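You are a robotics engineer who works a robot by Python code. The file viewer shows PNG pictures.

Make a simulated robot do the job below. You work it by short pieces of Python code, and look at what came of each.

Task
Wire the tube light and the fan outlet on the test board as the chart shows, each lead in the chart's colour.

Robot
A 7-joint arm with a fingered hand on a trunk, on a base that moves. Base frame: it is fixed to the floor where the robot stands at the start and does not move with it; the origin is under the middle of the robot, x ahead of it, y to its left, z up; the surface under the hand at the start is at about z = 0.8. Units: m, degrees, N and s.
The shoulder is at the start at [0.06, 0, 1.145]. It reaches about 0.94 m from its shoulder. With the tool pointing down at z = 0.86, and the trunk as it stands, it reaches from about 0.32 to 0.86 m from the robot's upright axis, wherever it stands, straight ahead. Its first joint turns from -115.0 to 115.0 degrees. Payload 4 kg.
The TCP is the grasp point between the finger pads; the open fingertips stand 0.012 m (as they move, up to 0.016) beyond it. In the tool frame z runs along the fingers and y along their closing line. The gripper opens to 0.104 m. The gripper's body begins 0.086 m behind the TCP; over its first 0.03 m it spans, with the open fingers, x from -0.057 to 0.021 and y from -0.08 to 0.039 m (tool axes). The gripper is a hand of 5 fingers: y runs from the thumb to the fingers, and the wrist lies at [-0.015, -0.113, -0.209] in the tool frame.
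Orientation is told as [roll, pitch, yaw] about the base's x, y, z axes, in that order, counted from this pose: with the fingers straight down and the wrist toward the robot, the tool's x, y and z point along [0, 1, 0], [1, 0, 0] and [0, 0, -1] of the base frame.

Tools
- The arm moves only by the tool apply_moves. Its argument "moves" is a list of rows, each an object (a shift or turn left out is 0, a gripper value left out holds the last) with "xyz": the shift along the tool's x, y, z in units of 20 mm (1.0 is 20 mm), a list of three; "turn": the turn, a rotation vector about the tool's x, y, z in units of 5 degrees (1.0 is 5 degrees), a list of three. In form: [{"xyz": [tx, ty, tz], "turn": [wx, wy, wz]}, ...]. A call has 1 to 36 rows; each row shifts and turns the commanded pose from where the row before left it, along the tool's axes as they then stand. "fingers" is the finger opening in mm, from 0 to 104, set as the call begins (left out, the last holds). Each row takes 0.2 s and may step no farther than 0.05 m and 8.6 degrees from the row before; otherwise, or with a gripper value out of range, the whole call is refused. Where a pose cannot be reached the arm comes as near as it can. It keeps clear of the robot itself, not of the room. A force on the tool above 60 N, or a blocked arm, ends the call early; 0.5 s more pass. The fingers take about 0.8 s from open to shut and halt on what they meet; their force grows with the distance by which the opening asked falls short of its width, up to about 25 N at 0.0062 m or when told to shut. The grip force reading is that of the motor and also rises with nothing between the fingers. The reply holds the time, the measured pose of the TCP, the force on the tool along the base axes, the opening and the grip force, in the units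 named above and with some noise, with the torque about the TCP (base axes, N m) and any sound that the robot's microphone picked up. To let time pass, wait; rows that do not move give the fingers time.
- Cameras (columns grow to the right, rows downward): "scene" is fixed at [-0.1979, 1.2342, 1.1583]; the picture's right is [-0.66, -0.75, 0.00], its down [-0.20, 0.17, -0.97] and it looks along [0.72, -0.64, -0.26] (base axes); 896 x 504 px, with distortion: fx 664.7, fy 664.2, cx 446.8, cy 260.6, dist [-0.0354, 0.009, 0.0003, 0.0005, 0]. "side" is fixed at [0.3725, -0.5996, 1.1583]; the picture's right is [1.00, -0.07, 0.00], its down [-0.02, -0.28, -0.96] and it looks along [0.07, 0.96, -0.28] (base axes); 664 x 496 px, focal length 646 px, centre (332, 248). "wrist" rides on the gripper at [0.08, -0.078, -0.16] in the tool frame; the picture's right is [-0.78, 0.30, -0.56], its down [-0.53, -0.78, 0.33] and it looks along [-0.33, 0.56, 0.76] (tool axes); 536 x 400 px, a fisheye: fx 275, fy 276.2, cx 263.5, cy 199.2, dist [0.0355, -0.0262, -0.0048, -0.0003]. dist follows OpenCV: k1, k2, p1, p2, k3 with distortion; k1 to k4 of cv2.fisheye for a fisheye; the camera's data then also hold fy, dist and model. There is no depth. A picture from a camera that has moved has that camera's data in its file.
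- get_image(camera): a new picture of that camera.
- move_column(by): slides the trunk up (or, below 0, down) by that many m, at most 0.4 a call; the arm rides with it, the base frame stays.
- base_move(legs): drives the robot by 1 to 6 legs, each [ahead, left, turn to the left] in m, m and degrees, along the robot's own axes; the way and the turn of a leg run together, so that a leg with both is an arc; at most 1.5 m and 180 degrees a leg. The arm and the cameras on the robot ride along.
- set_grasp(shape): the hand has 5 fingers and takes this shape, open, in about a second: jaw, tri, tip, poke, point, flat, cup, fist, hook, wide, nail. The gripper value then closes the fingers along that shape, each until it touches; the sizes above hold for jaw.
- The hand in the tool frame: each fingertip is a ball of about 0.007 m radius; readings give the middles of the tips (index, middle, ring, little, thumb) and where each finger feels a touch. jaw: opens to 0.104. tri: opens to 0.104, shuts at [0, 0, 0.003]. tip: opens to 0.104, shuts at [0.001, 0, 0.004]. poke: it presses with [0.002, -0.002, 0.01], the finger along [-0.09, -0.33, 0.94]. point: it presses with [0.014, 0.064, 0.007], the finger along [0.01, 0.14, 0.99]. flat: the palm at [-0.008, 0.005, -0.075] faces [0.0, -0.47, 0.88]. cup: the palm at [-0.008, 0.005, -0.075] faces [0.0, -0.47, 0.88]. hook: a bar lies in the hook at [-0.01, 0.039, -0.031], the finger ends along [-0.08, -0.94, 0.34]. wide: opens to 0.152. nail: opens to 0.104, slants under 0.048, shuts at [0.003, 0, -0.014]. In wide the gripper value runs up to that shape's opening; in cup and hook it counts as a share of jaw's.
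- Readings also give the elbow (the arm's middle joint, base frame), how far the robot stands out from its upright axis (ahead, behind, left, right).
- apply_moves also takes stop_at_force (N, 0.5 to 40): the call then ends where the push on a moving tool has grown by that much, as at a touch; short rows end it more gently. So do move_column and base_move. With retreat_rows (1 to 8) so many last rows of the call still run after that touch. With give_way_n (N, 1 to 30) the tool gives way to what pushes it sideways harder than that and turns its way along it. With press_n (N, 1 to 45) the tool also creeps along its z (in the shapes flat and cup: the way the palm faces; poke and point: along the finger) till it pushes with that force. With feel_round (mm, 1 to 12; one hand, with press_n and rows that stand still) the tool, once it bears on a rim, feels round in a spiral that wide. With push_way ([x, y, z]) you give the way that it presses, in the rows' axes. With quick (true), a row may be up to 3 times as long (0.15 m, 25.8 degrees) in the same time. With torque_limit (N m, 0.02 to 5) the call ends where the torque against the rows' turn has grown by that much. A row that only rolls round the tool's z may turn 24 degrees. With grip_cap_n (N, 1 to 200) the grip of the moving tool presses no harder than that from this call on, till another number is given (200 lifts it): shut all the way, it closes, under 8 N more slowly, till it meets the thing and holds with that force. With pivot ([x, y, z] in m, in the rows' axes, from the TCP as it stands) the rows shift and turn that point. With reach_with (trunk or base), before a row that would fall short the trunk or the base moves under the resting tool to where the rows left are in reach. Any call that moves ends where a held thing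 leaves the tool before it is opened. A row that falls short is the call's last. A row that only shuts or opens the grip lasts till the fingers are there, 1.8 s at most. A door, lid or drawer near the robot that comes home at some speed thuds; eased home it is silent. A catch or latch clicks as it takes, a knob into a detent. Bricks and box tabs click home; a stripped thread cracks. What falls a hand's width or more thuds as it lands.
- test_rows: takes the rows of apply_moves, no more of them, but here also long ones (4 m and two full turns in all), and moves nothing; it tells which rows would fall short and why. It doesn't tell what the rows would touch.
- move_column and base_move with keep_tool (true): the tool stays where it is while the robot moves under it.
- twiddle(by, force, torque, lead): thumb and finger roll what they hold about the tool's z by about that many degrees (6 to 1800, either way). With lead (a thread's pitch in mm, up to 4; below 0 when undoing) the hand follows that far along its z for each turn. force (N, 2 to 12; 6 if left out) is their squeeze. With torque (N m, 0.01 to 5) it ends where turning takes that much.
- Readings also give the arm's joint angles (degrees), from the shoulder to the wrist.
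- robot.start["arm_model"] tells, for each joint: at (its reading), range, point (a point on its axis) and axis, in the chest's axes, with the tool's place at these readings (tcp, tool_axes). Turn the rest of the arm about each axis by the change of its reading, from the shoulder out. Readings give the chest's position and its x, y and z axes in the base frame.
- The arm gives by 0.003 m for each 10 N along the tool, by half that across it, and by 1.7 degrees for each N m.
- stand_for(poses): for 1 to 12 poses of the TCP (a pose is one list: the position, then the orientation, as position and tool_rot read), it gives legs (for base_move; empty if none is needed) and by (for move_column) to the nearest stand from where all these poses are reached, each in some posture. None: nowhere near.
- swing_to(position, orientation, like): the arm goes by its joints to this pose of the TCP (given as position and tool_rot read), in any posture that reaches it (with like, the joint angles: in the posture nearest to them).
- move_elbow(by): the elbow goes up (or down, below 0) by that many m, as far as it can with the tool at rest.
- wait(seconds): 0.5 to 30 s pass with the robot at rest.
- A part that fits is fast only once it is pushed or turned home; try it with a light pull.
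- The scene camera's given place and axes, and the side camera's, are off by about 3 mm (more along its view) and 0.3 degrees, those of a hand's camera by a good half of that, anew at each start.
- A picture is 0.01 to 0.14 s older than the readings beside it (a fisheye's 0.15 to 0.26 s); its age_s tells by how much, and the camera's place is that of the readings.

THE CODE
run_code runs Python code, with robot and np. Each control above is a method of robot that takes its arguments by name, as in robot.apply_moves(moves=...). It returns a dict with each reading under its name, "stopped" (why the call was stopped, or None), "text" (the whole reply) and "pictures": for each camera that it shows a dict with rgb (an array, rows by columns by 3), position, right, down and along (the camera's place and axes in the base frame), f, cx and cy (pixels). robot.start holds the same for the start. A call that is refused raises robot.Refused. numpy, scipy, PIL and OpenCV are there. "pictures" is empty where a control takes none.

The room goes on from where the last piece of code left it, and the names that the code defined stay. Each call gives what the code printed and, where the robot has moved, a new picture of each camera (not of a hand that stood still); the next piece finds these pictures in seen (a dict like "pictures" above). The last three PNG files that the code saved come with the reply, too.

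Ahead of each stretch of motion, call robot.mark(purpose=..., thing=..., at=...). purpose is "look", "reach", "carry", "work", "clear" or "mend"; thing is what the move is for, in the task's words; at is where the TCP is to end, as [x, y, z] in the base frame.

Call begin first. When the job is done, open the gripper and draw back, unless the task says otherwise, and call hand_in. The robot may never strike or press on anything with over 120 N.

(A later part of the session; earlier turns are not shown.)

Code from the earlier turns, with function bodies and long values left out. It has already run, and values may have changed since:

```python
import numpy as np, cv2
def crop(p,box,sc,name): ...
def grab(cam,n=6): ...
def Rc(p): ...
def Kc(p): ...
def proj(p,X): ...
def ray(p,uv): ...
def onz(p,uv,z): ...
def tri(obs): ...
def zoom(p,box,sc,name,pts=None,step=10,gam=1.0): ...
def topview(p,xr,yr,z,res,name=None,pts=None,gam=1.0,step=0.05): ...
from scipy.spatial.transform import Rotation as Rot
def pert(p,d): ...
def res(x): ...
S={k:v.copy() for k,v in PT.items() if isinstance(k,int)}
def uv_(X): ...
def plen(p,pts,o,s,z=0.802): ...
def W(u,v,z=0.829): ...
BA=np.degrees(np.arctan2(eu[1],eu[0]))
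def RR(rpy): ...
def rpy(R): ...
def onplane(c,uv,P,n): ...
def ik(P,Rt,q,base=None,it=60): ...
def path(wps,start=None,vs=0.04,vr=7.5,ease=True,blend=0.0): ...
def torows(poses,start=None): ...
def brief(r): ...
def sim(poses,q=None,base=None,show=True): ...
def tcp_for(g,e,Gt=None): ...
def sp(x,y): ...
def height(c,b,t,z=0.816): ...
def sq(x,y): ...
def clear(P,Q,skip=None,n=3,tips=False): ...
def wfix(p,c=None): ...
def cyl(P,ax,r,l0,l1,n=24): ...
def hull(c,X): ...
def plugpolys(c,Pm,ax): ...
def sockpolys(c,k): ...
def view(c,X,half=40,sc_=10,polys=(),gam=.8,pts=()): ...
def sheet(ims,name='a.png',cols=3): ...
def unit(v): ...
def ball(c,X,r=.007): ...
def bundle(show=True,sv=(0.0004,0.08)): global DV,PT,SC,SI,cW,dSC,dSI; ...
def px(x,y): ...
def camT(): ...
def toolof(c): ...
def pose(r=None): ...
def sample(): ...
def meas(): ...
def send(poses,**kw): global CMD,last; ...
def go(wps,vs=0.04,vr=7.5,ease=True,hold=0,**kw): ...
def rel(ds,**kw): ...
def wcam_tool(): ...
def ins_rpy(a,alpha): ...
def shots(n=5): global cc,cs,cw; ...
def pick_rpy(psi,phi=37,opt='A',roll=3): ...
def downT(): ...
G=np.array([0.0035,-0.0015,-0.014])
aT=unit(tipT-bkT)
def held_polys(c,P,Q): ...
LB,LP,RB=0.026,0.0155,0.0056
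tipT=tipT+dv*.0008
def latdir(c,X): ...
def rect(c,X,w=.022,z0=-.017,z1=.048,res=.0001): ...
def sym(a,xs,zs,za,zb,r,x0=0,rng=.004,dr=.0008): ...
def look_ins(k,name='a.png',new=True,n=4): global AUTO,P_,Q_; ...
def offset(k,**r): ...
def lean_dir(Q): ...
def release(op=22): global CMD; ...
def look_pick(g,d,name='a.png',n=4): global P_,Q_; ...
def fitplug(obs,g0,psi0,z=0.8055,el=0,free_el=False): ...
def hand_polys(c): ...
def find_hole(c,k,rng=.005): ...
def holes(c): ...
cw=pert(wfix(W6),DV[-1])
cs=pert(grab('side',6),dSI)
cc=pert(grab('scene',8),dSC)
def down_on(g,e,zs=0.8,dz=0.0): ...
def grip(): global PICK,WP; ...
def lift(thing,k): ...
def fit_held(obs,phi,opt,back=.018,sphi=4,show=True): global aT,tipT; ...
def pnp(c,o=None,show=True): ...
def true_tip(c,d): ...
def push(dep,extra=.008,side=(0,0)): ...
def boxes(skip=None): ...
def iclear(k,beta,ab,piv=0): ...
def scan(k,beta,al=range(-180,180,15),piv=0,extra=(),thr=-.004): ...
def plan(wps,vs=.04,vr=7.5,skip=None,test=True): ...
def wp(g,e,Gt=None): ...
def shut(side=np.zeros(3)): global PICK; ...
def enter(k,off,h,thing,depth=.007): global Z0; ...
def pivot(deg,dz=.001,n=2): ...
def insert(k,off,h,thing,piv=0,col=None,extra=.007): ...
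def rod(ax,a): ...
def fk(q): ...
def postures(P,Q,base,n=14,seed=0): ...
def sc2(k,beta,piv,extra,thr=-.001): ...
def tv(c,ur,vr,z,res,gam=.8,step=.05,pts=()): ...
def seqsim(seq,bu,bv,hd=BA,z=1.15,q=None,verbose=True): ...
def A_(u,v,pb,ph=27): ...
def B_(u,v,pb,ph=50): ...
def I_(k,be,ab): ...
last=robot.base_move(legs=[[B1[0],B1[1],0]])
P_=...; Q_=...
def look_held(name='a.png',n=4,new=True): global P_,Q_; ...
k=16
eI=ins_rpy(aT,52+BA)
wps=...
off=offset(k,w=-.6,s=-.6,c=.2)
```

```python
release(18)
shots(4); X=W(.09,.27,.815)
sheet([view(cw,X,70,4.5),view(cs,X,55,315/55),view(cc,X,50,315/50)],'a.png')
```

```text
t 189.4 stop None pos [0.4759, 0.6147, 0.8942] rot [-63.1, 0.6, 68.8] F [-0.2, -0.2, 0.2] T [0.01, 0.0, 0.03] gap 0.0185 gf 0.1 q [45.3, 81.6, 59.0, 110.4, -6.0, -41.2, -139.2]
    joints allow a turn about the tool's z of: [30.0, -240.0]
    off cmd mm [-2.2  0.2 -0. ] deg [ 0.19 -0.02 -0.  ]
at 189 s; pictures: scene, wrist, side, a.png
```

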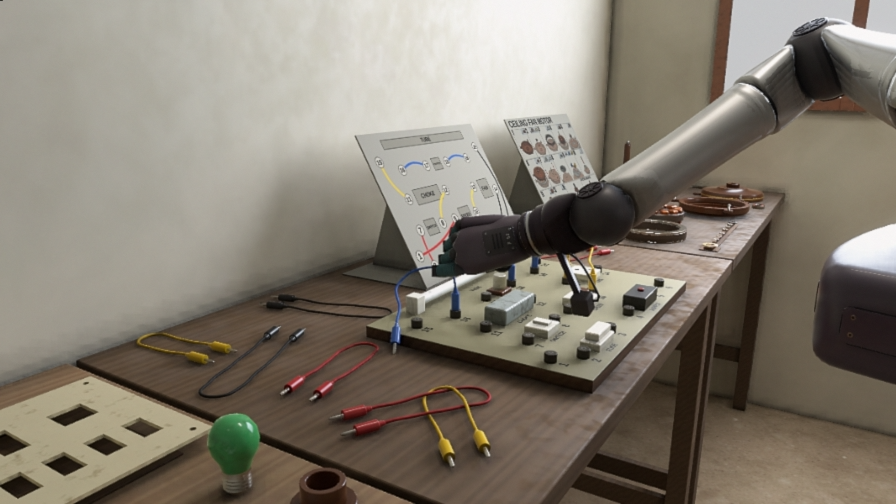

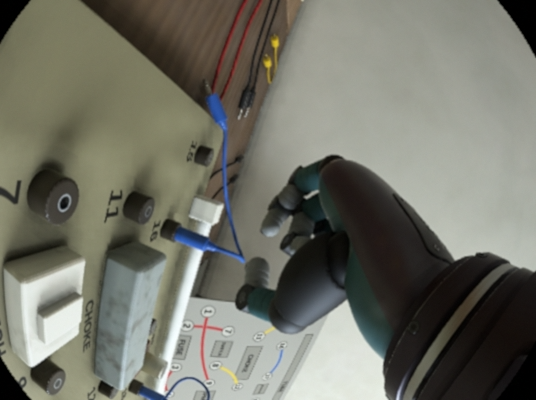

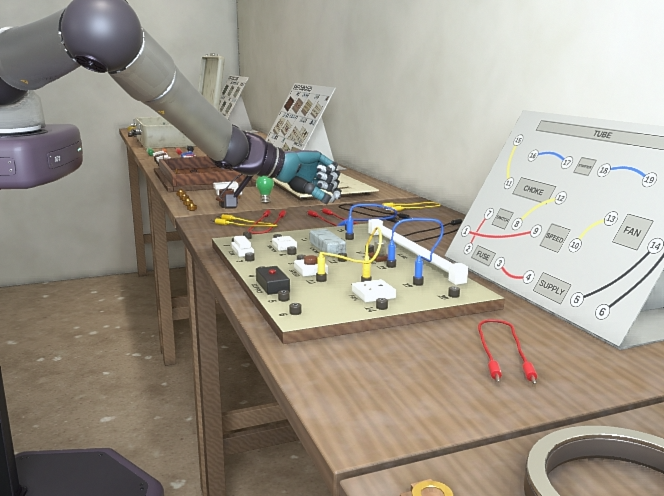

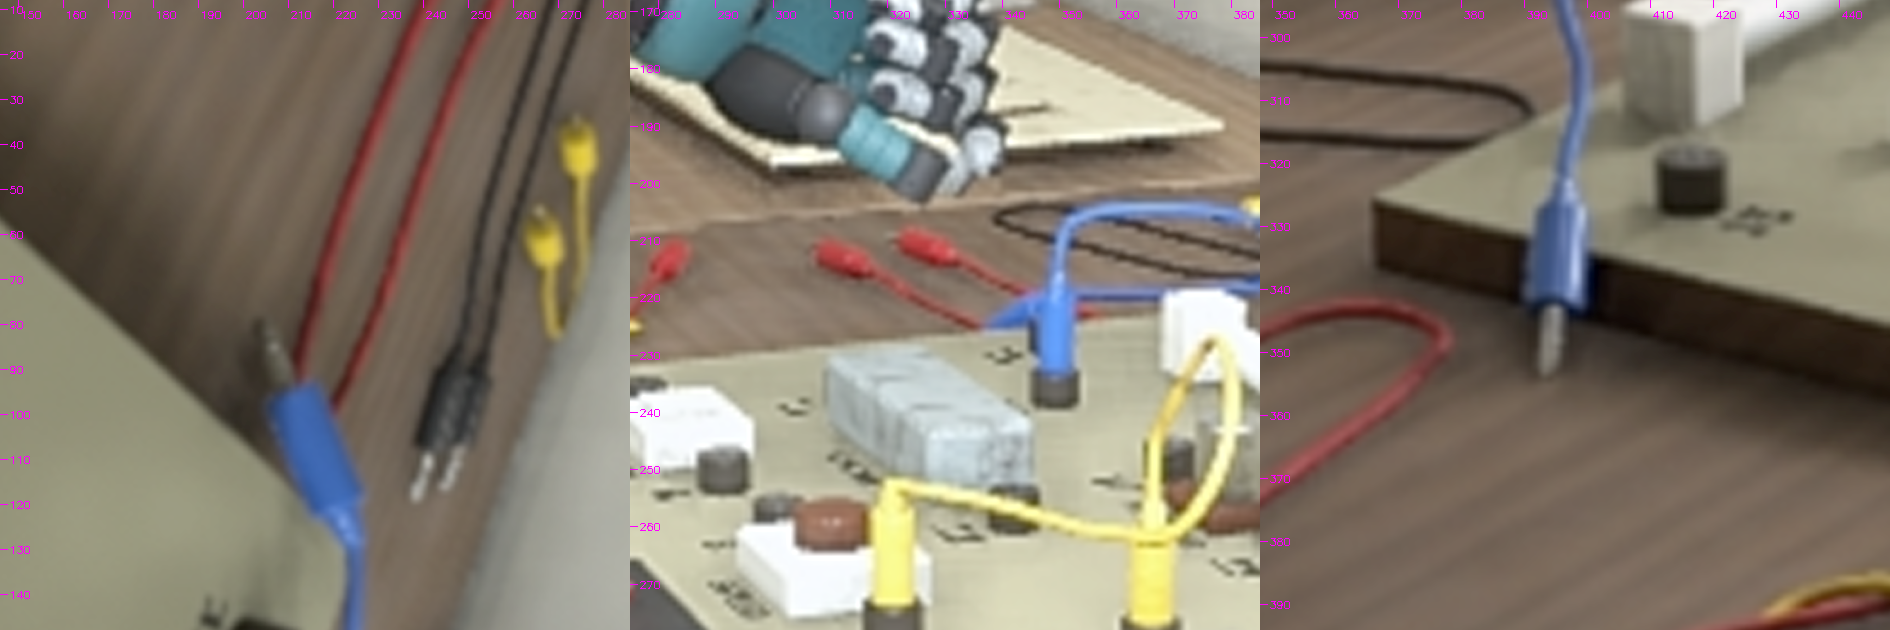

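```python
mb,db,pb=fitplug([(cw,'t',(203.8,79)),(cw,'f',(212,96.5)),(cw,'b',(221,120)),(cw,'e',(224,128)),(cc,'t',(393.7,353.3)),(cc,'f',(394.8,340)),(cc,'b',(395.8,327)),(cc,'e',(396.5,322))],W(.1,.26,0),140,z=.815,el=25,free_el=True)
sheet([view(c,mb,h,320/h,plugpolys(c,mb,db)) for c,h in ((cw,45),(cs,25),(cc,25))],'a.png')
def pose_on(m,d,phi,opt,roll=0,back=.017,h=.002):
    """hand pose for a plug of any tilt: returns G position and rpy"""
    psi=np.degrees(np.arctan2(d[1],d[0])); el=np.degrees(np.arcsin(-d[2]))
    Q=RR(pick_rpy(psi,phi-el,opt,0)); Q=Rot.from_rotvec(d*np.radians(roll)).as_matrix()@Q
    up=-Q[:,2]-d*(-Q[:,2]@d); up/=np.linalg.norm(up)
    return m+d*(LB/2-back)+up*h,rpy(Q)
for opt,phis in (('A',(30,35,40,45,50,55)),('B',(50,60,70))):
  for roll in (-20,-10,0,10,20):
    s=''
    for phi in phis:
        g,e=pose_on(mb,db,phi,opt,roll); c_=clear(tcp_for(g,e),RR(e),None,1,tips=True)[0]; s+=' %d:%.1f(%s/%s)'%(phi,c_[0]*1000,c_[1],c_[2])
    print(opt,roll,s)
```

```text
mid [0.4921 0.7195 0.8175] [0.1106 0.2495] psi 137.8 el 34.0 res [ 1.3  0.  -0.6 -1.5  0.9  1.4  1.5  2.4  0.5 -2.2 -0.2  5.3  0.2  0.1 -0.4 -0.4  0.1  0.3]
A -20  30:-9.0(thIP/board) 35:-9.0(thIP/board) 40:-9.0(thIP/board) 45:-9.0(thIP/board) 50:-9.0(thIP/board) 55:-9.0(thIP/board)
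A -10  30:-7.0(ttip/board) 35:-7.0(ttip/board) 40:-7.0(ttip/board) 45:-7.0(ttip/board) 50:-7.0(ttip/board) 55:-5.9(ttip/board)
A 0  30:-7.0(ttip/board) 35:-7.0(ttip/board) 40:-7.0(ttip/board) 45:-7.0(ttip/board) 50:-6.8(ttip/board) 55:-5.5(ttip/board)
A 10  30:-7.0(ttip/board) 35:-7.0(ttip/board) 40:-7.0(ttip/board) 45:-7.0(ttip/board) 50:-6.1(itip/table) 55:-5.8(itip/table)
A 20  30:-7.0(itip/table) 35:-7.0(itip/table) 40:-7.0(itip/table) 45:-7.0(itip/table) 50:-7.0(itip/table) 55:-7.0(itip/table)
B -20  50:-8.0(idxDIP/board) 60:-8.0(idxDIP/board) 70:-8.0(idxDIP/board)
B -10  50:-5.1(itip/board) 60:-4.6(idxDIP/board) 70:-4.9(idxDIP/board)
B 0  50:-4.2(itip/board) 60:-1.9(itip/board) 70:-1.6(itip/board)
B 10  50:-4.3(ttip/table) 60:-2.9(ttip/table) 70:-1.0(ttip/table)
B 20  50:-6.6(ttip/table) 60:-5.3(ttip/table) 70:-3.5(ttip/table)
at 189 s; pictures: a.png
```

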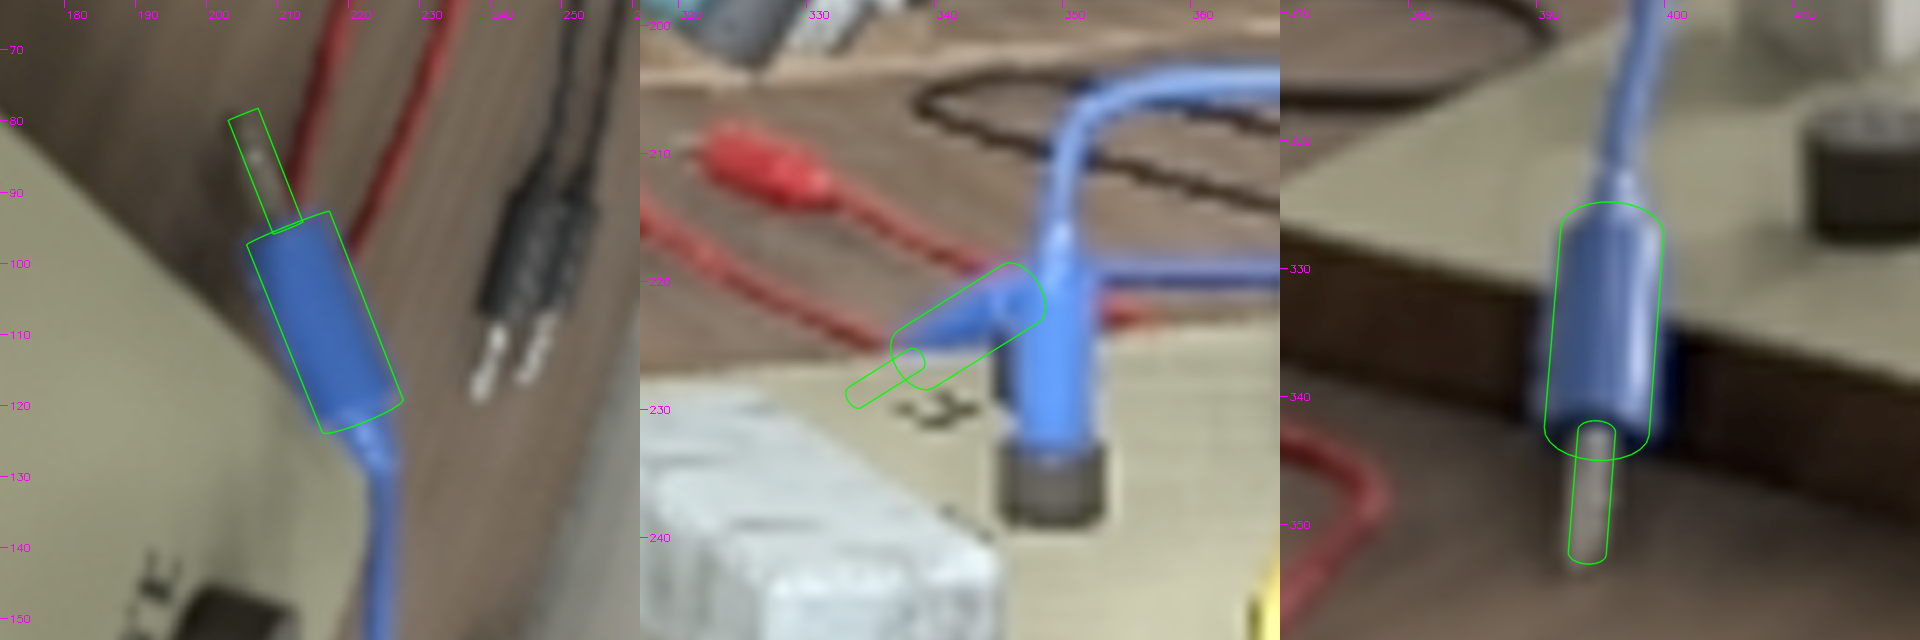

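```python
OB=[(cw,'t',(203.8,79)),(cw,'f',(212,96)),(cw,'b',(221,120.5)),(cw,'e',(224,128)),(cc,'t',(393.6,353.3)),(cc,'f',(394.7,341.5)),(cc,'b',(395.8,326.8)),(cs,'b',(345.5,221.7)),(cs,'m',(341.5,223.8))]
mb,db,pb=fitplug(OB,W(.1,.26,0),140,z=.815,el=25,free_el=True)
for opt,phis in (('A',(30,35,40,45,50,55)),('B',(50,60,70))):
  for roll in (-10,0,10,20):
    s=''
    for phi in phis:
        g,e=pose_on(mb,db,phi,opt,roll); c_=clear(tcp_for(g,e),RR(e),None,1)[0]; s+=' %d:%.1f(%s/%s)'%(phi,c_[0]*1000,c_[1],c_[2])
    print(opt,roll,s)
for be in (-60,-55,-50,-45): print(be,sc2(17,be,0,[]))
print(tri([(cs,(378,204)),(cc,(415,268))]),tri([(cs,(395,212)),(cc,(396,292))]))
```

```text
mid [0.4913 0.7196 0.8173] [0.1099 0.2499] psi 136.3 el 34.9 res [ 0.9 -0.6 -0.9 -1.6  0.7  0.4  1.4  1.9  0.4 -1.2  0.2  3.1  1.1  1.   1.4 -1.5  1.4 -0.5  0.1  0.3]
A -10  30:-4.1(thIP/board) 35:-4.1(thIP/board) 40:-4.2(thIP/board) 45:-4.3(thIP/board) 50:-4.4(thIP/board) 55:-4.6(thIP/board)
A 0  30:-1.8(ttip/board) 35:-1.8(ttip/board) 40:-1.8(ttip/board) 45:-1.8(ttip/board) 50:-1.9(ttip/board) 55:-1.9(ttip/board)
A 10  30:0.6(ttip/board) 35:0.6(ttip/board) 40:0.6(ttip/board) 45:0.5(ttip/board) 50:0.5(ttip/board) 55:-0.6(ringPIP/board)
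A 20  30:3.1(ttip/board) 35:2.1(midPIP/board) 40:0.4(midPIP/board) 45:-1.3(midPIP/board) 50:-3.0(midPIP/board) 55:-4.7(midPIP/board)
B -10  50:-4.4(idxDIP/board) 60:-4.7(idxDIP/board) 70:-5.0(idxDIP/board)
B 0  50:-1.8(itip/board) 60:-1.8(itip/board) 70:-1.8(itip/board)
B 10  50:0.7(itip/board) 60:0.7(itip/board) 70:0.7(itip/board)
B 20  50:3.5(itip/board) 60:3.5(itip/board) 70:3.5(itip/board)
-60 -170:-0 -70:2 -60:2 -50:2 -40:1 -30:-1 0:0 10:0 20:2 40:5 50:8 60:5 140:-0
-55 -180:-0 -170:-0 -160:0 -70:2 -60:4 -50:4 -40:2 -30:0 -20:-0 -10:-0 0:0 10:0 20:2 30:4 40:7 50:11 60:5 140:2 170:1
-50 -180:0 -170:0 -160:1 -70:2 -60:6 -50:5 -40:3 -30:1 -20:1 -10:1 0:1 10:1 20:2 30:5 40:8 50:11 60:5 140:4 160:2 170:1
-45 -180:0 -170:0 -160:1 -70:2 -60:6 -50:6 -40:4 -30:2 -20:2 -10:2 0:1 10:1 20:2 30:6 40:10 50:11 60:4 130:-1 140:5 150:4 160:3 170:1
(array([0.5551, 0.6318, 0.8808]), [array([ 0.66, -1.41]), array([0.78, 1.86])]) (array([0.5876, 0.6493, 0.8496]), [array([-1.85,  3.7 ]), array([-2.11, -4.94])])
at 189 s; pictures: none, as the robot has not moved
```

```python
g,e=pose_on(mb,db,43,'A',11); print(g,e)
wps=[wp(W(.085,.235,.905),[-30,e[1]/2,58]),wp(g+[0,0,.05],[e[0]-5,e[1],e[2]]),wp(g+[0,0,.018],e)]
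if plan(wps,vs=.03):
    robot.mark(purpose='reach',thing='second blue plug',at=list(tcp_for(g,e)))
    go(wps,vs=.03,fingers=20)
    look_pick(mb,db)
```

```text
[0.4932 0.7184 0.8211] [ 7.6421  9.008  39.9349]
sim q [  24.   63.   52.   97.   58.  -27. -148.] err 0.0000 margin 24 elbow [0.18 0.43 1.29] wrist [0.34 0.66 1.09]
sim q [  23.   77.   65.   75.  103.  -42. -172.] err 0.0024 margin 0 elbow [0.21 0.42 1.21] wrist [0.44 0.66 1.09]
sim q [  26.   98.   85.   68.   91.  -54. -172.] err 0.0256 margin 0 elbow [0.2  0.4  1.09] wrist [0.46 0.63 1.05]
13 rows; clearance (0.0183, 'itip', 'board')
every row is in reach
t 194.2 stop None pos [0.4935, 0.7177, 0.8238] rot [7.9, 9.3, 39.6] F [0.2, 0.2, 0.3] T [-0.03, -0.01, -0.03] gap 0.0202 gf 0.1 q [-10.3, 65.5, -4.4, 67.7, 45.7, 33.4, -62.9]
    joints allow a turn about the tool's z of: [130.0, -60.0]
    off cmd mm [ 0.5  0.9 -1.2] deg [-0.02  0.37 -0.36]
at 194 s; pictures: scene, wrist, side, a.png
```

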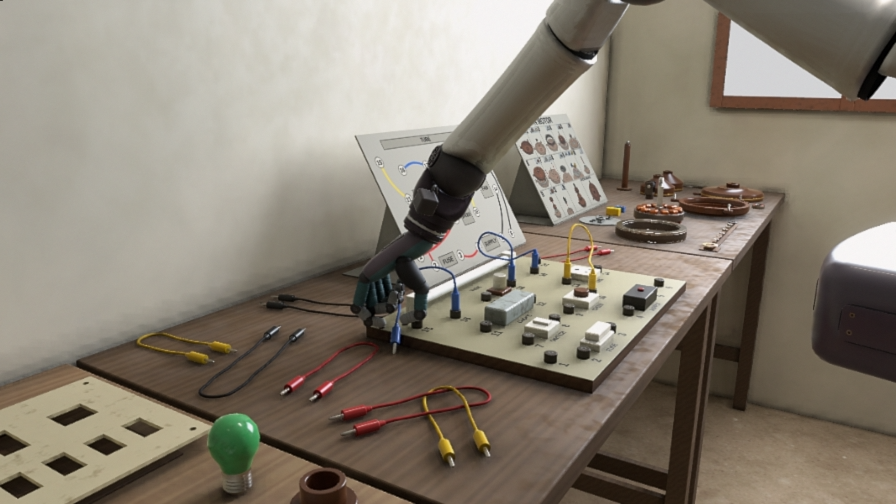

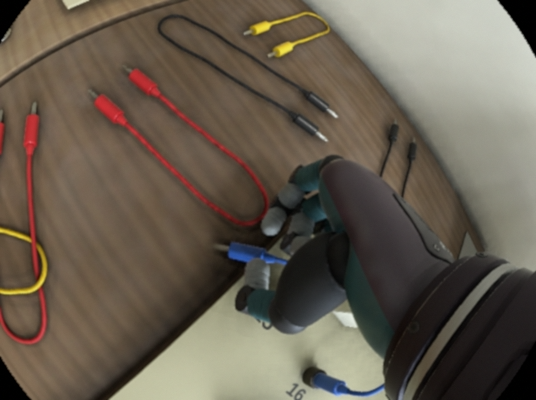

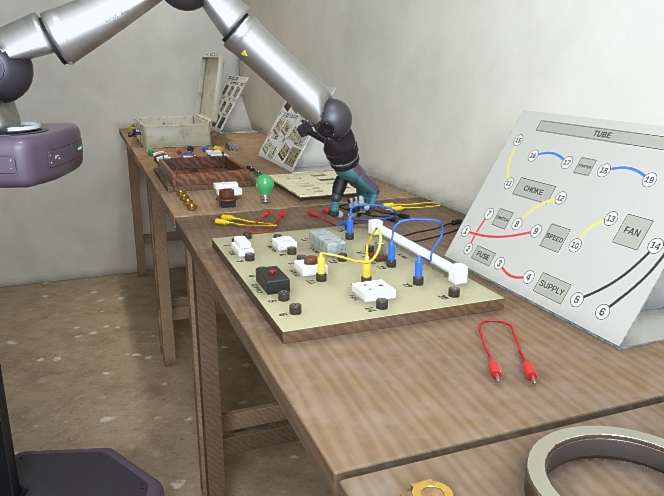

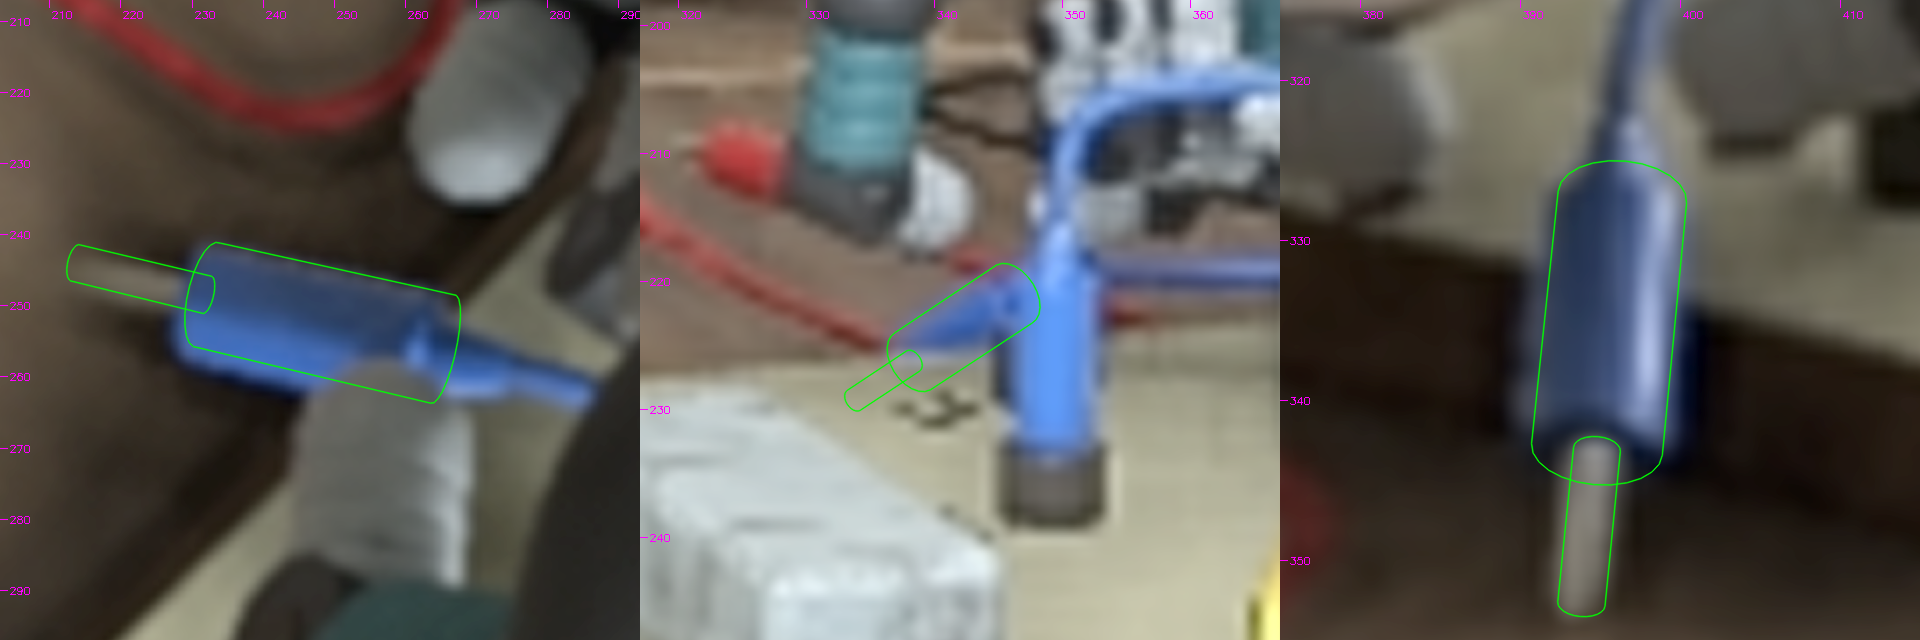

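```python
mb,db,pb=fitplug(OB[4:]+[(cw,'t',(212.5,244.5)),(cw,'f',(229,249.5)),(cw,'b',(263.5,256.3))],mb,136,z=.815,el=32,free_el=True)
g,e=pose_on(mb,db,43,'A',11,back=.017,h=.002); print(g,e,clear(tcp_for(g,e),RR(e),None,2))
go([wp(g+[0,0,.009],e),wp(g,e)],vs=.006,vr=5,stop_at_force=3)
look_pick(mb,db); print(P_+Q_@G-g, last['text'].split('\njoint angles')[0].split('shape')[1])
```

```text
mid [0.4902 0.7201 0.8177] [0.109  0.2507] psi 136.7 el 34.4 res [ 1.  -1.3  0.6  3.   1.4  1.   0.4 -2.   0.3 -1.  -0.6 -0.6  1.6 -1.2  0.5 -0.4  0.1  0.1]
[0.4921 0.7189 0.8216] [ 8.145   9.0628 40.4181] [(0.0015, 'ttip', 'board'), (0.0118, 'idxDIP', 'table')]
t 195.5 stop None pos [0.4932, 0.7178, 0.8086] rot [7.7, 9.0, 40.7] F [-0.7, 0.2, 0.6] T [0.0, -0.01, -0.03] gap 0.0201 gf 0.0 q [-9.4, 67.3, -3.0, 67.1, 45.9, 32.4, -65.1]
    touch: [-, -, -, -, [-0.0006, -0.0112, -0.0086]]
    joints allow a turn about the tool's z of: [130.0, -60.0]
    off cmd mm [0.4 0.2 1.3] deg [-0.28 -0.3   0.28]
[0.0003 0.0002 0.0012] : nail
fingertips: [[0.0034, 0.0183, -0.0129], [-0.009, -0.0036, -0.0472], [-0.025, -0.0075, -0.0544], [-0.0358, -0.0076, -0.0624], [0.0037, -0.0176, -0.0148]]
touch: [-, -, -, -, [-0.0006, -0.0112, -0.0086]]
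at 196 s; pictures: scene, wrist, side, a.png
```

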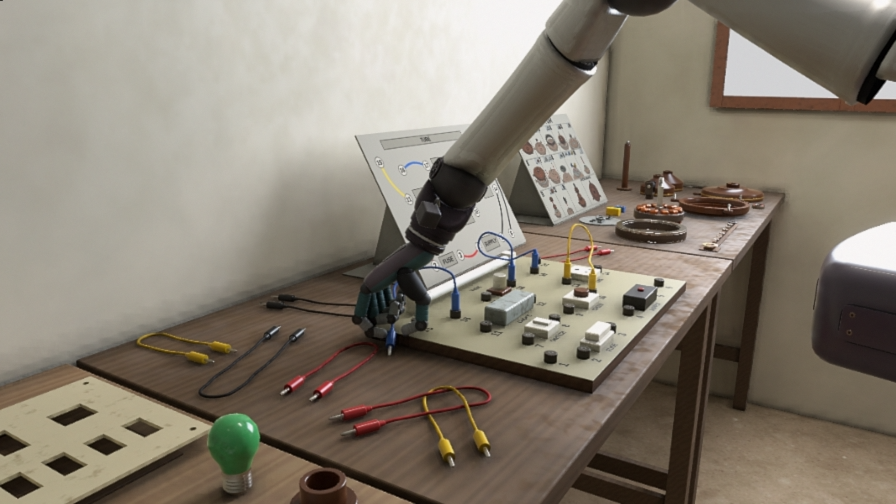

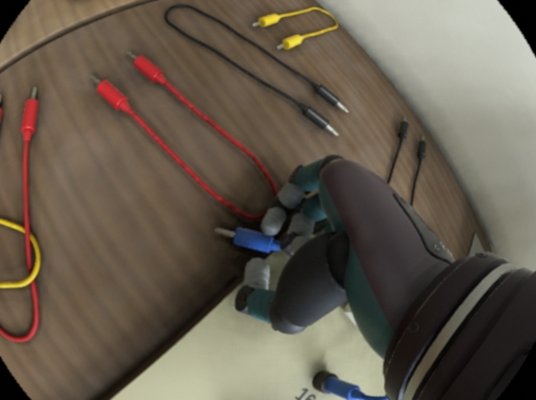

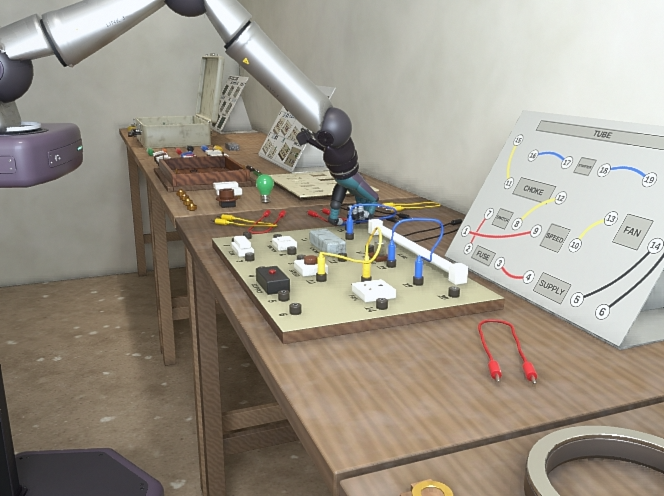

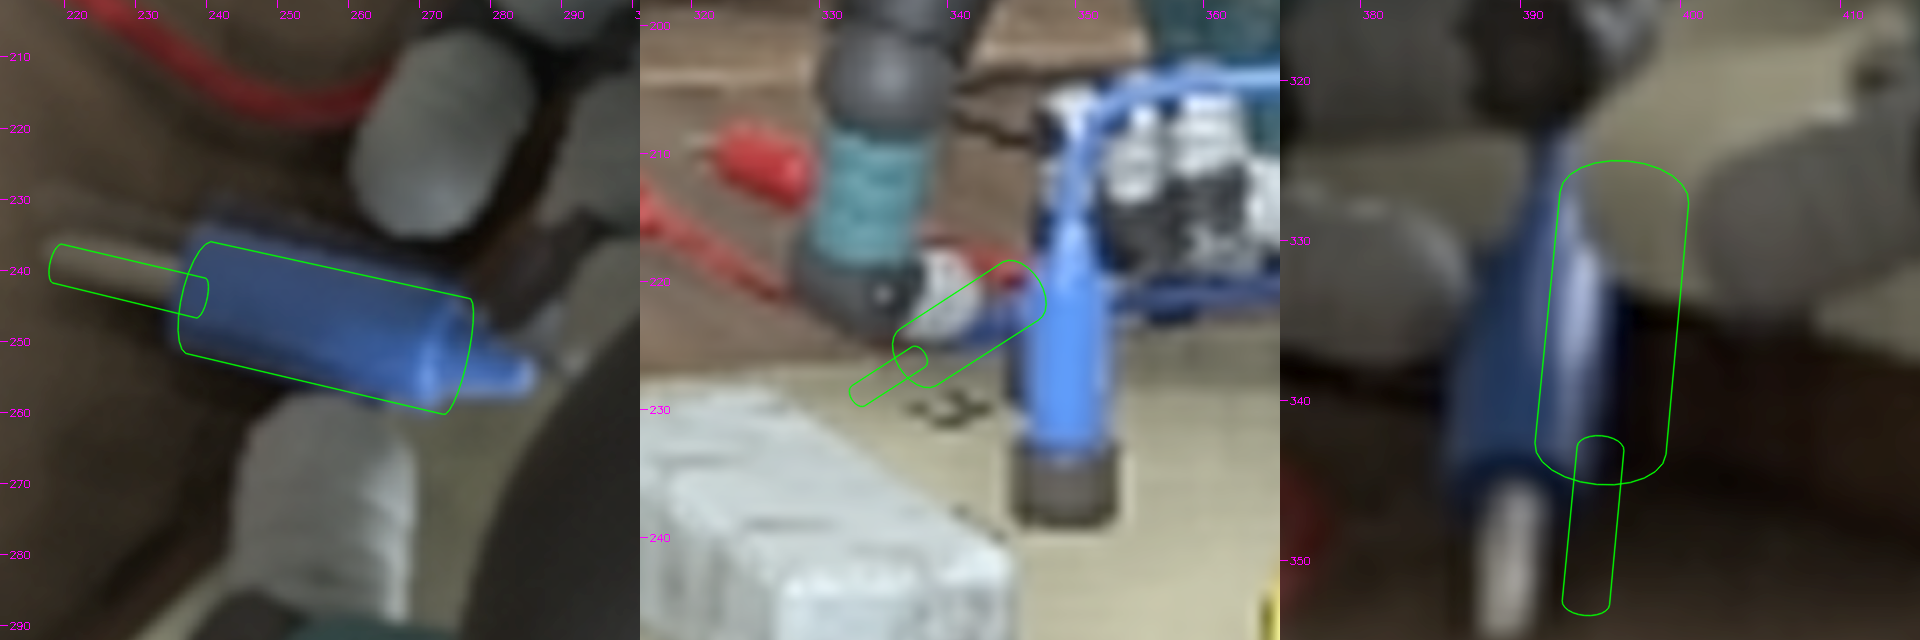

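```python
mb2,db2,pb2=fitplug([(cw,'t',(217,238.3)),(cw,'f',(236.8,242)),(cw,'b',(272,251.5)),(cc,'t',(388.8,355.3)),(cc,'f',(390,344.5)),(cc,'b',(392,331.5))],mb,136,z=.815,el=32,free_el=True)
print('in tool: mid',(Q_.T@(mb2-P_)-G)*1000,'dir',Q_.T@db2)
for ph,ro in ((43,11),(43,15),(40,20)):
    g,e=pose_on(mb2,db2,ph,'A',ro,back=.016,h=.002); print(g,e,(g-P_-Q_@G)*1000,clear(tcp_for(g,e),RR(e),None,2))
sheet([view(c,mb2,h,320/h,plugpolys(c,mb2,db2),gam=.6) for c,h in ((cw,45),(cs,25),(cc,25))],'a.png')
```

```text
mid [0.4932 0.723  0.8122] [0.1127 0.2526] psi 136.2 el 28.9 res [ 1.3 -4.8  1.5 -3.1  1.6 -3.6  4.1 -0.3  3.9  3.3  3.5 -0.  -0.1 -0.1]
in tool: mid [ 1.0858  4.7644 10.1975] dir [ 0.7973 -0.0087  0.6035]
[0.4947 0.7222 0.8154] [13.6498  9.6163 40.8731] [ 2.2672  3.0207 -7.4138] [(-0.0033, 'ringPIP', 'board'), (0.0053, 'idxDIP', 'table')]
[0.4948 0.7222 0.8154] [13.2535 13.0964 38.8613] [ 2.3722  3.1085 -7.4413] [(-0.0051, 'ringPIP', 'board'), (0.0034, 'idxDIP', 'table')]
[0.4949 0.7223 0.8153] [ 9.5691 17.4234 36.2636] [ 2.5056  3.2111 -7.4873] [(-0.0055, 'ringPIP', 'board'), (0.0011, 'idxDIP', 'table')]
at 196 s; pictures: a.png
```

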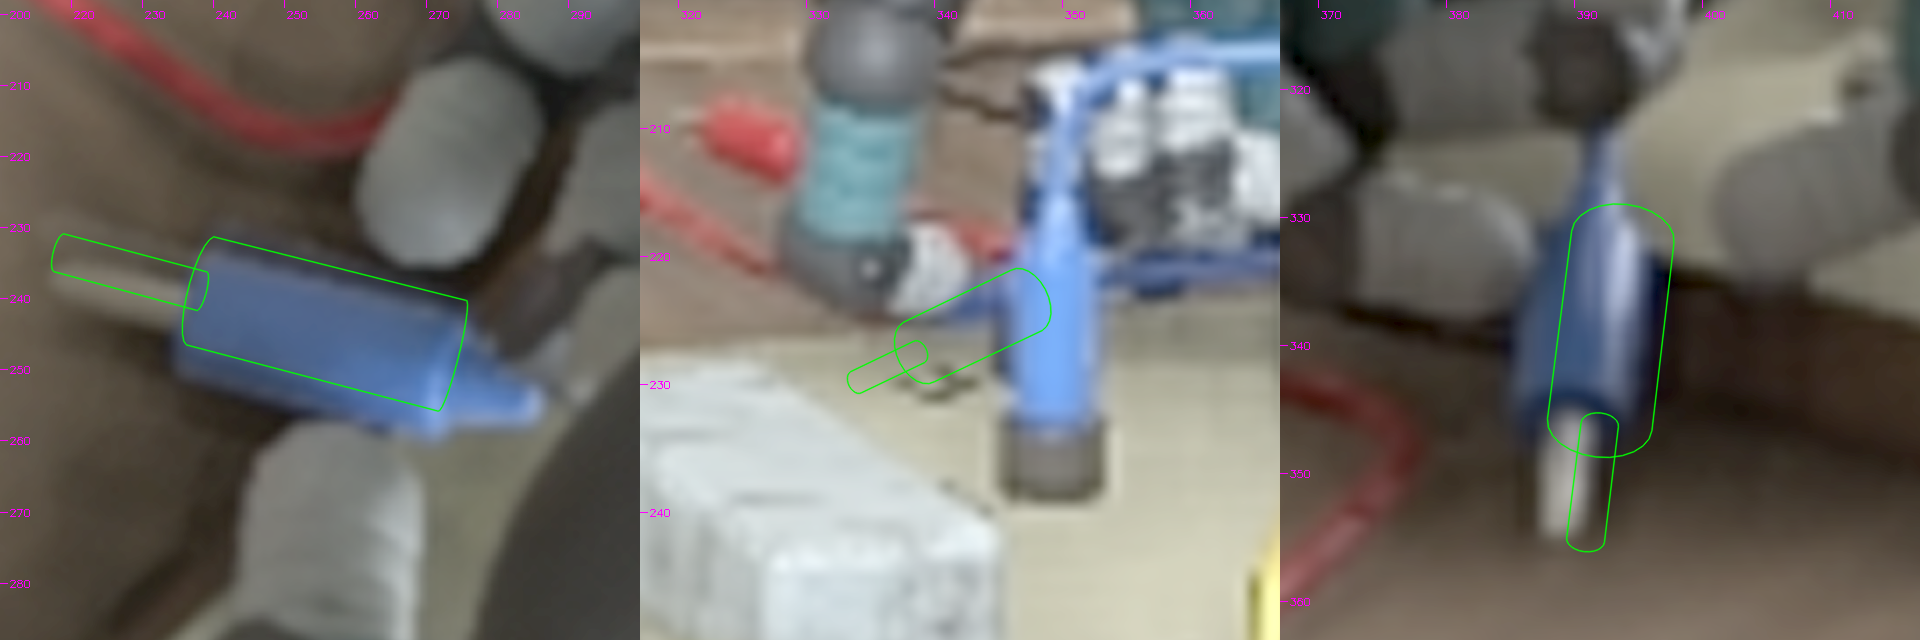

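```python
shots(4); P_,Q_=meas()
sheet([view(c,mb2,h,320/h,plugpolys(c,mb2,db2),gam=.6) for c,h in ((cw,45),(cs,25),(cc,25))],'a.png')
```

```text
at 196 s; pictures: a.png
```

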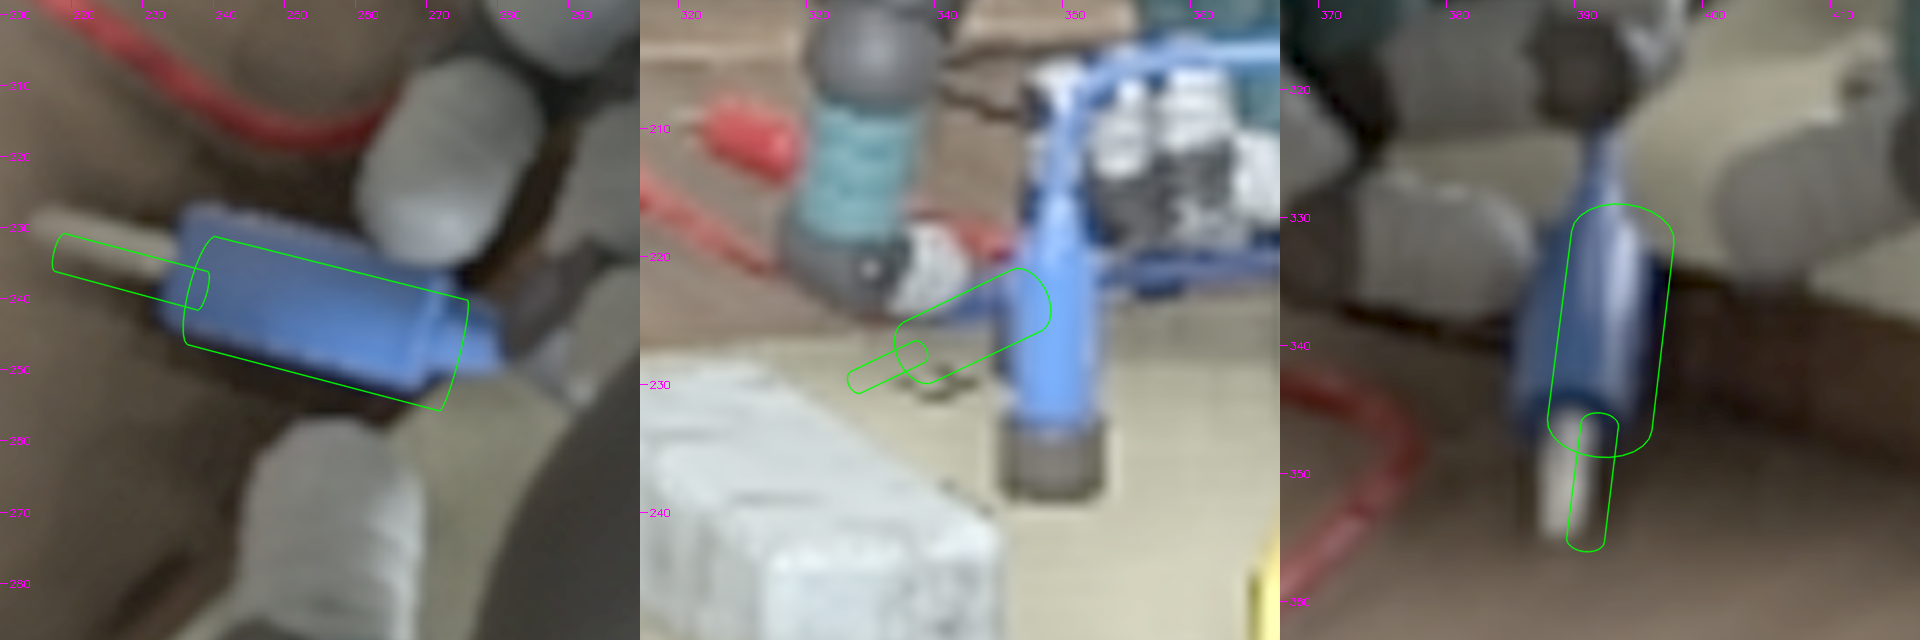

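```python
mb2,db2,pb2=fitplug([(cw,'t',(214,230)),(cw,'f',(234.3,235.3)),(cw,'b',(270,244.5)),(cc,'t',(388.8,354.6)),(cc,'f',(390,344.5)),(cc,'b',(392,331.5))],mb,136,z=.815,el=32,free_el=True)
print('in tool: mid',(Q_.T@(mb2-P_)-G)*1000,'dir',Q_.T@db2)
for ph,ro in ((36,11),(40,11),(38,15),(35,20)):
    g,e=pose_on(mb2,db2,ph,'A',ro,back=.017,h=.003); print(g,e,(g-P_-Q_@G)*1000,clear(tcp_for(g,e),RR(e),None,2))
print(clear(P_,Q_,None,3))
```

```text
mid [0.4912 0.7268 0.8144] [0.1119 0.2568] psi 136.4 el 26.7 res [ 0.3 -1.3  0.4 -1.   0.5 -0.7  1.2 -0.7  1.1  2.   0.8 -0.5 -0.  -0.2]
in tool: mid [5.515  5.3702 8.4329] dir [ 0.8193 -0.018   0.5731]
[0.4932 0.7257 0.8189] [ 8.8863  9.8161 41.3885] [ 0.8463  6.5462 -3.9341] [(0.0024, 'ttip-thIP0', 'board'), (0.0087, 'idxDIP', 'table')]
[0.4932 0.7257 0.8189] [12.8863  9.8161 41.3885] [ 0.8463  6.5462 -3.9341] [(0.0006, 'ringPIP', 'board'), (0.0087, 'idxDIP', 'table')]
[0.4934 0.7258 0.8188] [10.5097 13.3708 39.5159] [ 1.0023  6.6793 -3.9762] [(-0.0001, 'ringPIP', 'board'), (0.0067, 'idxDIP', 'table')]
[0.4936 0.726  0.8188] [ 6.8586 17.7937 37.0943] [ 1.2001  6.8356 -4.0466] [(-0.0007, 'ringPIP', 'board'), (0.0043, 'idxDIP', 'table')]
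[(0.0026, 'ttip', 'board'), (0.013, 'idxDIP', 'table'), (0.0153, 'litDIP', 'tube')]
at 196 s; pictures: none, as the robot has not moved
```

```python
g,e=pose_on(mb2,db2,37,'A',11,back=.017,h=.0022); g=g-RR(e)[:,1]*.001
go([wp(g,e)],vs=.004,vr=5,stop_at_force=3,hold=1)
shots(1); look_pick(mb2,db2); print(P_+Q_@G-g, last['text'].split('\njoint angles')[0].split('shape')[1])
```

```text
t 197.1 stop stopped in row 3: the force on the tool changed by as much as was asked; the commanded pose now lies on the row's line, as far along as the tool got pos [0.4924, 0.7174, 0.8083] rot [8.8, 9.5, 40.8] F [-1.4, 1.2, 1.3] T [-0.05, 0.03, 0.0] gap 0.0201 gf 0.0 q [-9.4, 67.9, -3.3, 65.9, 45.5, 34.0, -64.0]
    touch: [-, -, -, -, [-0.0011, -0.0151, -0.0066]]
    joints allow a turn about the tool's z of: [120.0, -60.0]
    stopped in row 3: the force on the tool changed by as much as was asked; the commanded pose now lies on the row's line, as far along as the tool got
[-0.0001 -0.0059  0.0046] : nail
fingertips: [[0.0034, 0.0183, -0.0129], [-0.009, -0.0036, -0.0472], [-0.025, -0.0075, -0.0544], [-0.0358, -0.0076, -0.0624], [0.0037, -0.0176, -0.0148]]
touch: [-, -, -, -, [-0.0011, -0.0151, -0.0066]]
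at 197 s; pictures: scene, wrist, side, a.png
```

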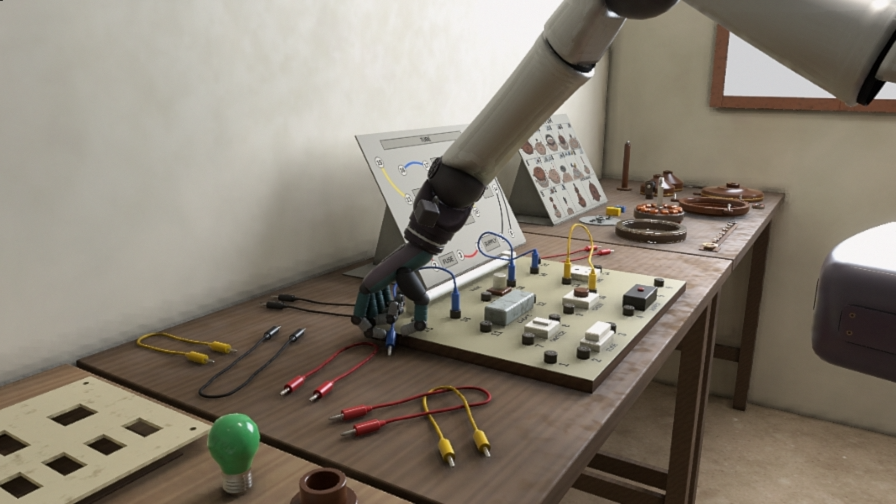

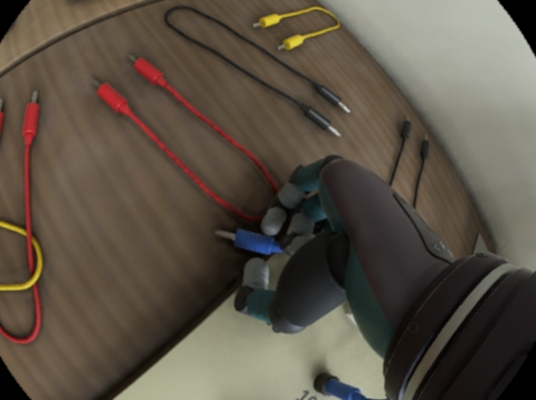

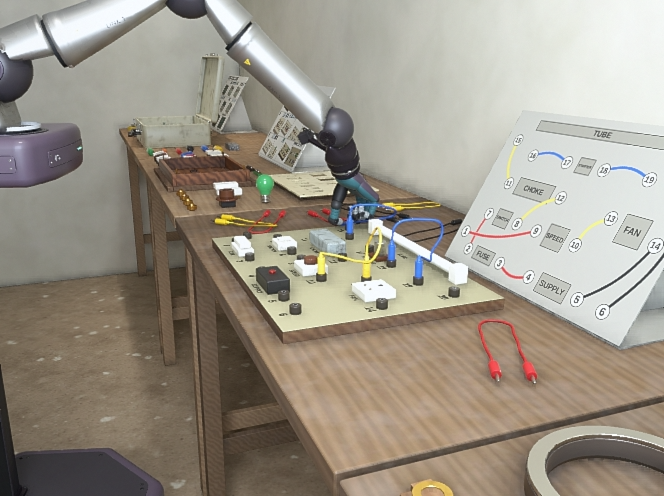

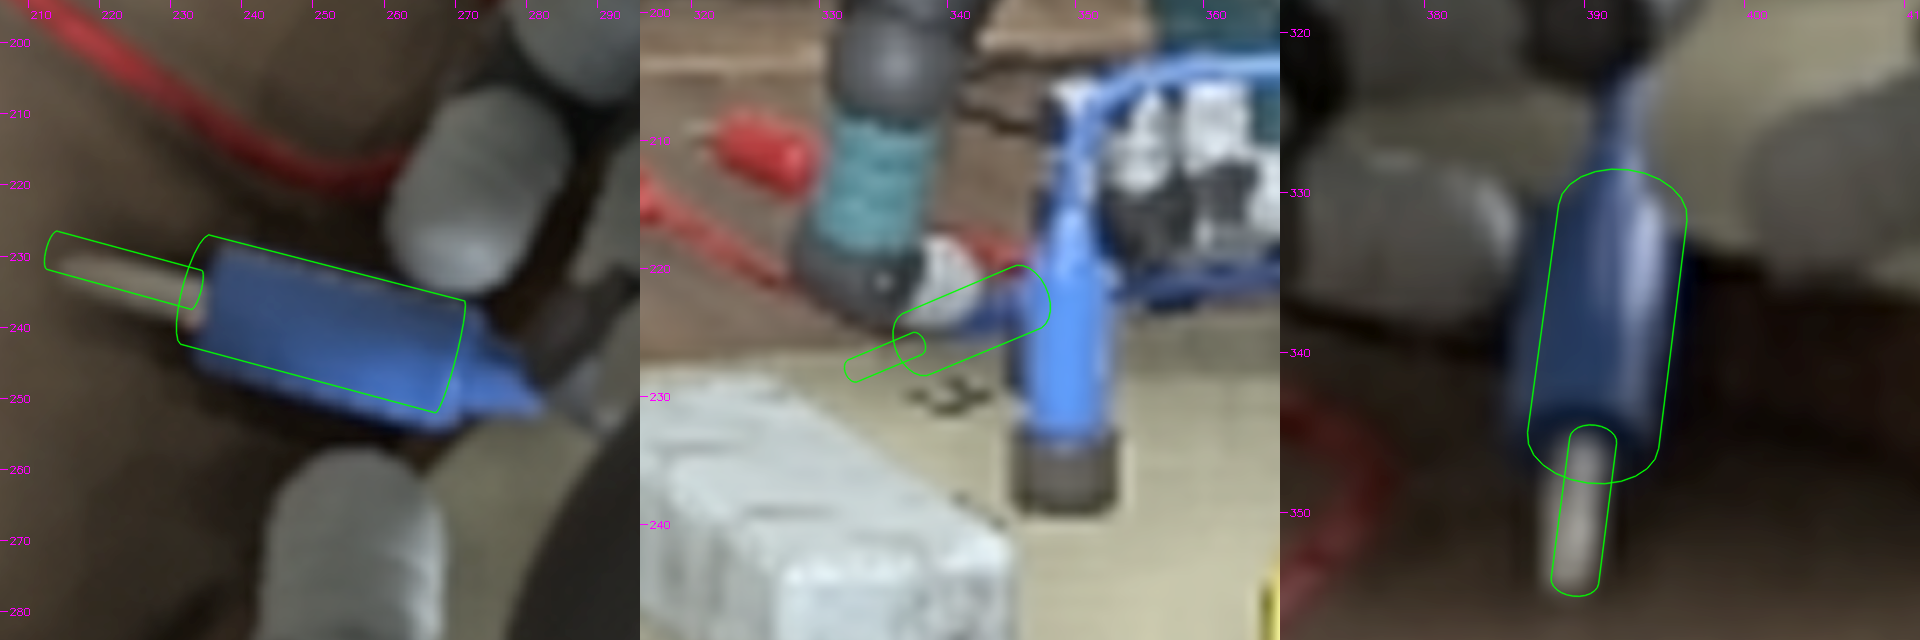

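```python
mb2,db2,pb2=fitplug([(cw,'t',(214,232)),(cw,'f',(234.3,237.3)),(cw,'b',(270.5,246.3)),(cc,'t',(389,354.6)),(cc,'f',(390.2,344.5)),(cc,'b',(392.3,331.3))],mb,136,z=.815,el=32,free_el=True)
g,e=pose_on(mb2,db2,37,'A',13,back=.017,h=.003); g0=P_+Q_@G; print((g-g0)*1000)
go([wp(np.r_[g[:2],g0[2]+.0007],e),wp(g,e)],vs=.003,vr=5,stop_at_force=5,hold=1)
shots(1); look_pick(mb2,db2); print(P_+Q_@G-g, last['text'].split('\njoint angles')[0].split('shape')[1])
```

```text
mid [0.4919 0.7257 0.814 ] [0.1122 0.2555] psi 136.3 el 27.1 res [ 0.8 -1.6  0.7 -1.4 -0.  -1.   1.6 -0.7  1.4  1.9  0.9 -0.3 -0.  -0.2]
[ 1.4619  5.8373 -4.5155]
t 198.8 stop None pos [0.4942, 0.7246, 0.8027] rot [9.7, 11.6, 40.5] F [-1.3, 0.1, 2.9] T [-0.09, 0.05, -0.01] gap 0.0202 gf 0.1 q [-11.2, 69.8, -5.4, 62.7, 44.0, 36.7, -59.4]
    touch: [-, -, -, -, [-0.0032, -0.0239, -0.011]]
    joints allow a turn about the tool's z of: [120.0, -50.0]
    off cmd mm [ 0.1  1.6 -1.7] deg [0.3  0.29 0.06]
[ 0.0001  0.0015 -0.0018] : nail
fingertips: [[0.0034, 0.0183, -0.0129], [-0.009, -0.0036, -0.0472], [-0.025, -0.0075, -0.0544], [-0.0358, -0.0076, -0.0624], [0.0037, -0.0176, -0.0148]]
touch: [-, -, -, -, [-0.0032, -0.0239, -0.011]]
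at 199 s; pictures: scene, wrist, side, a.png
```

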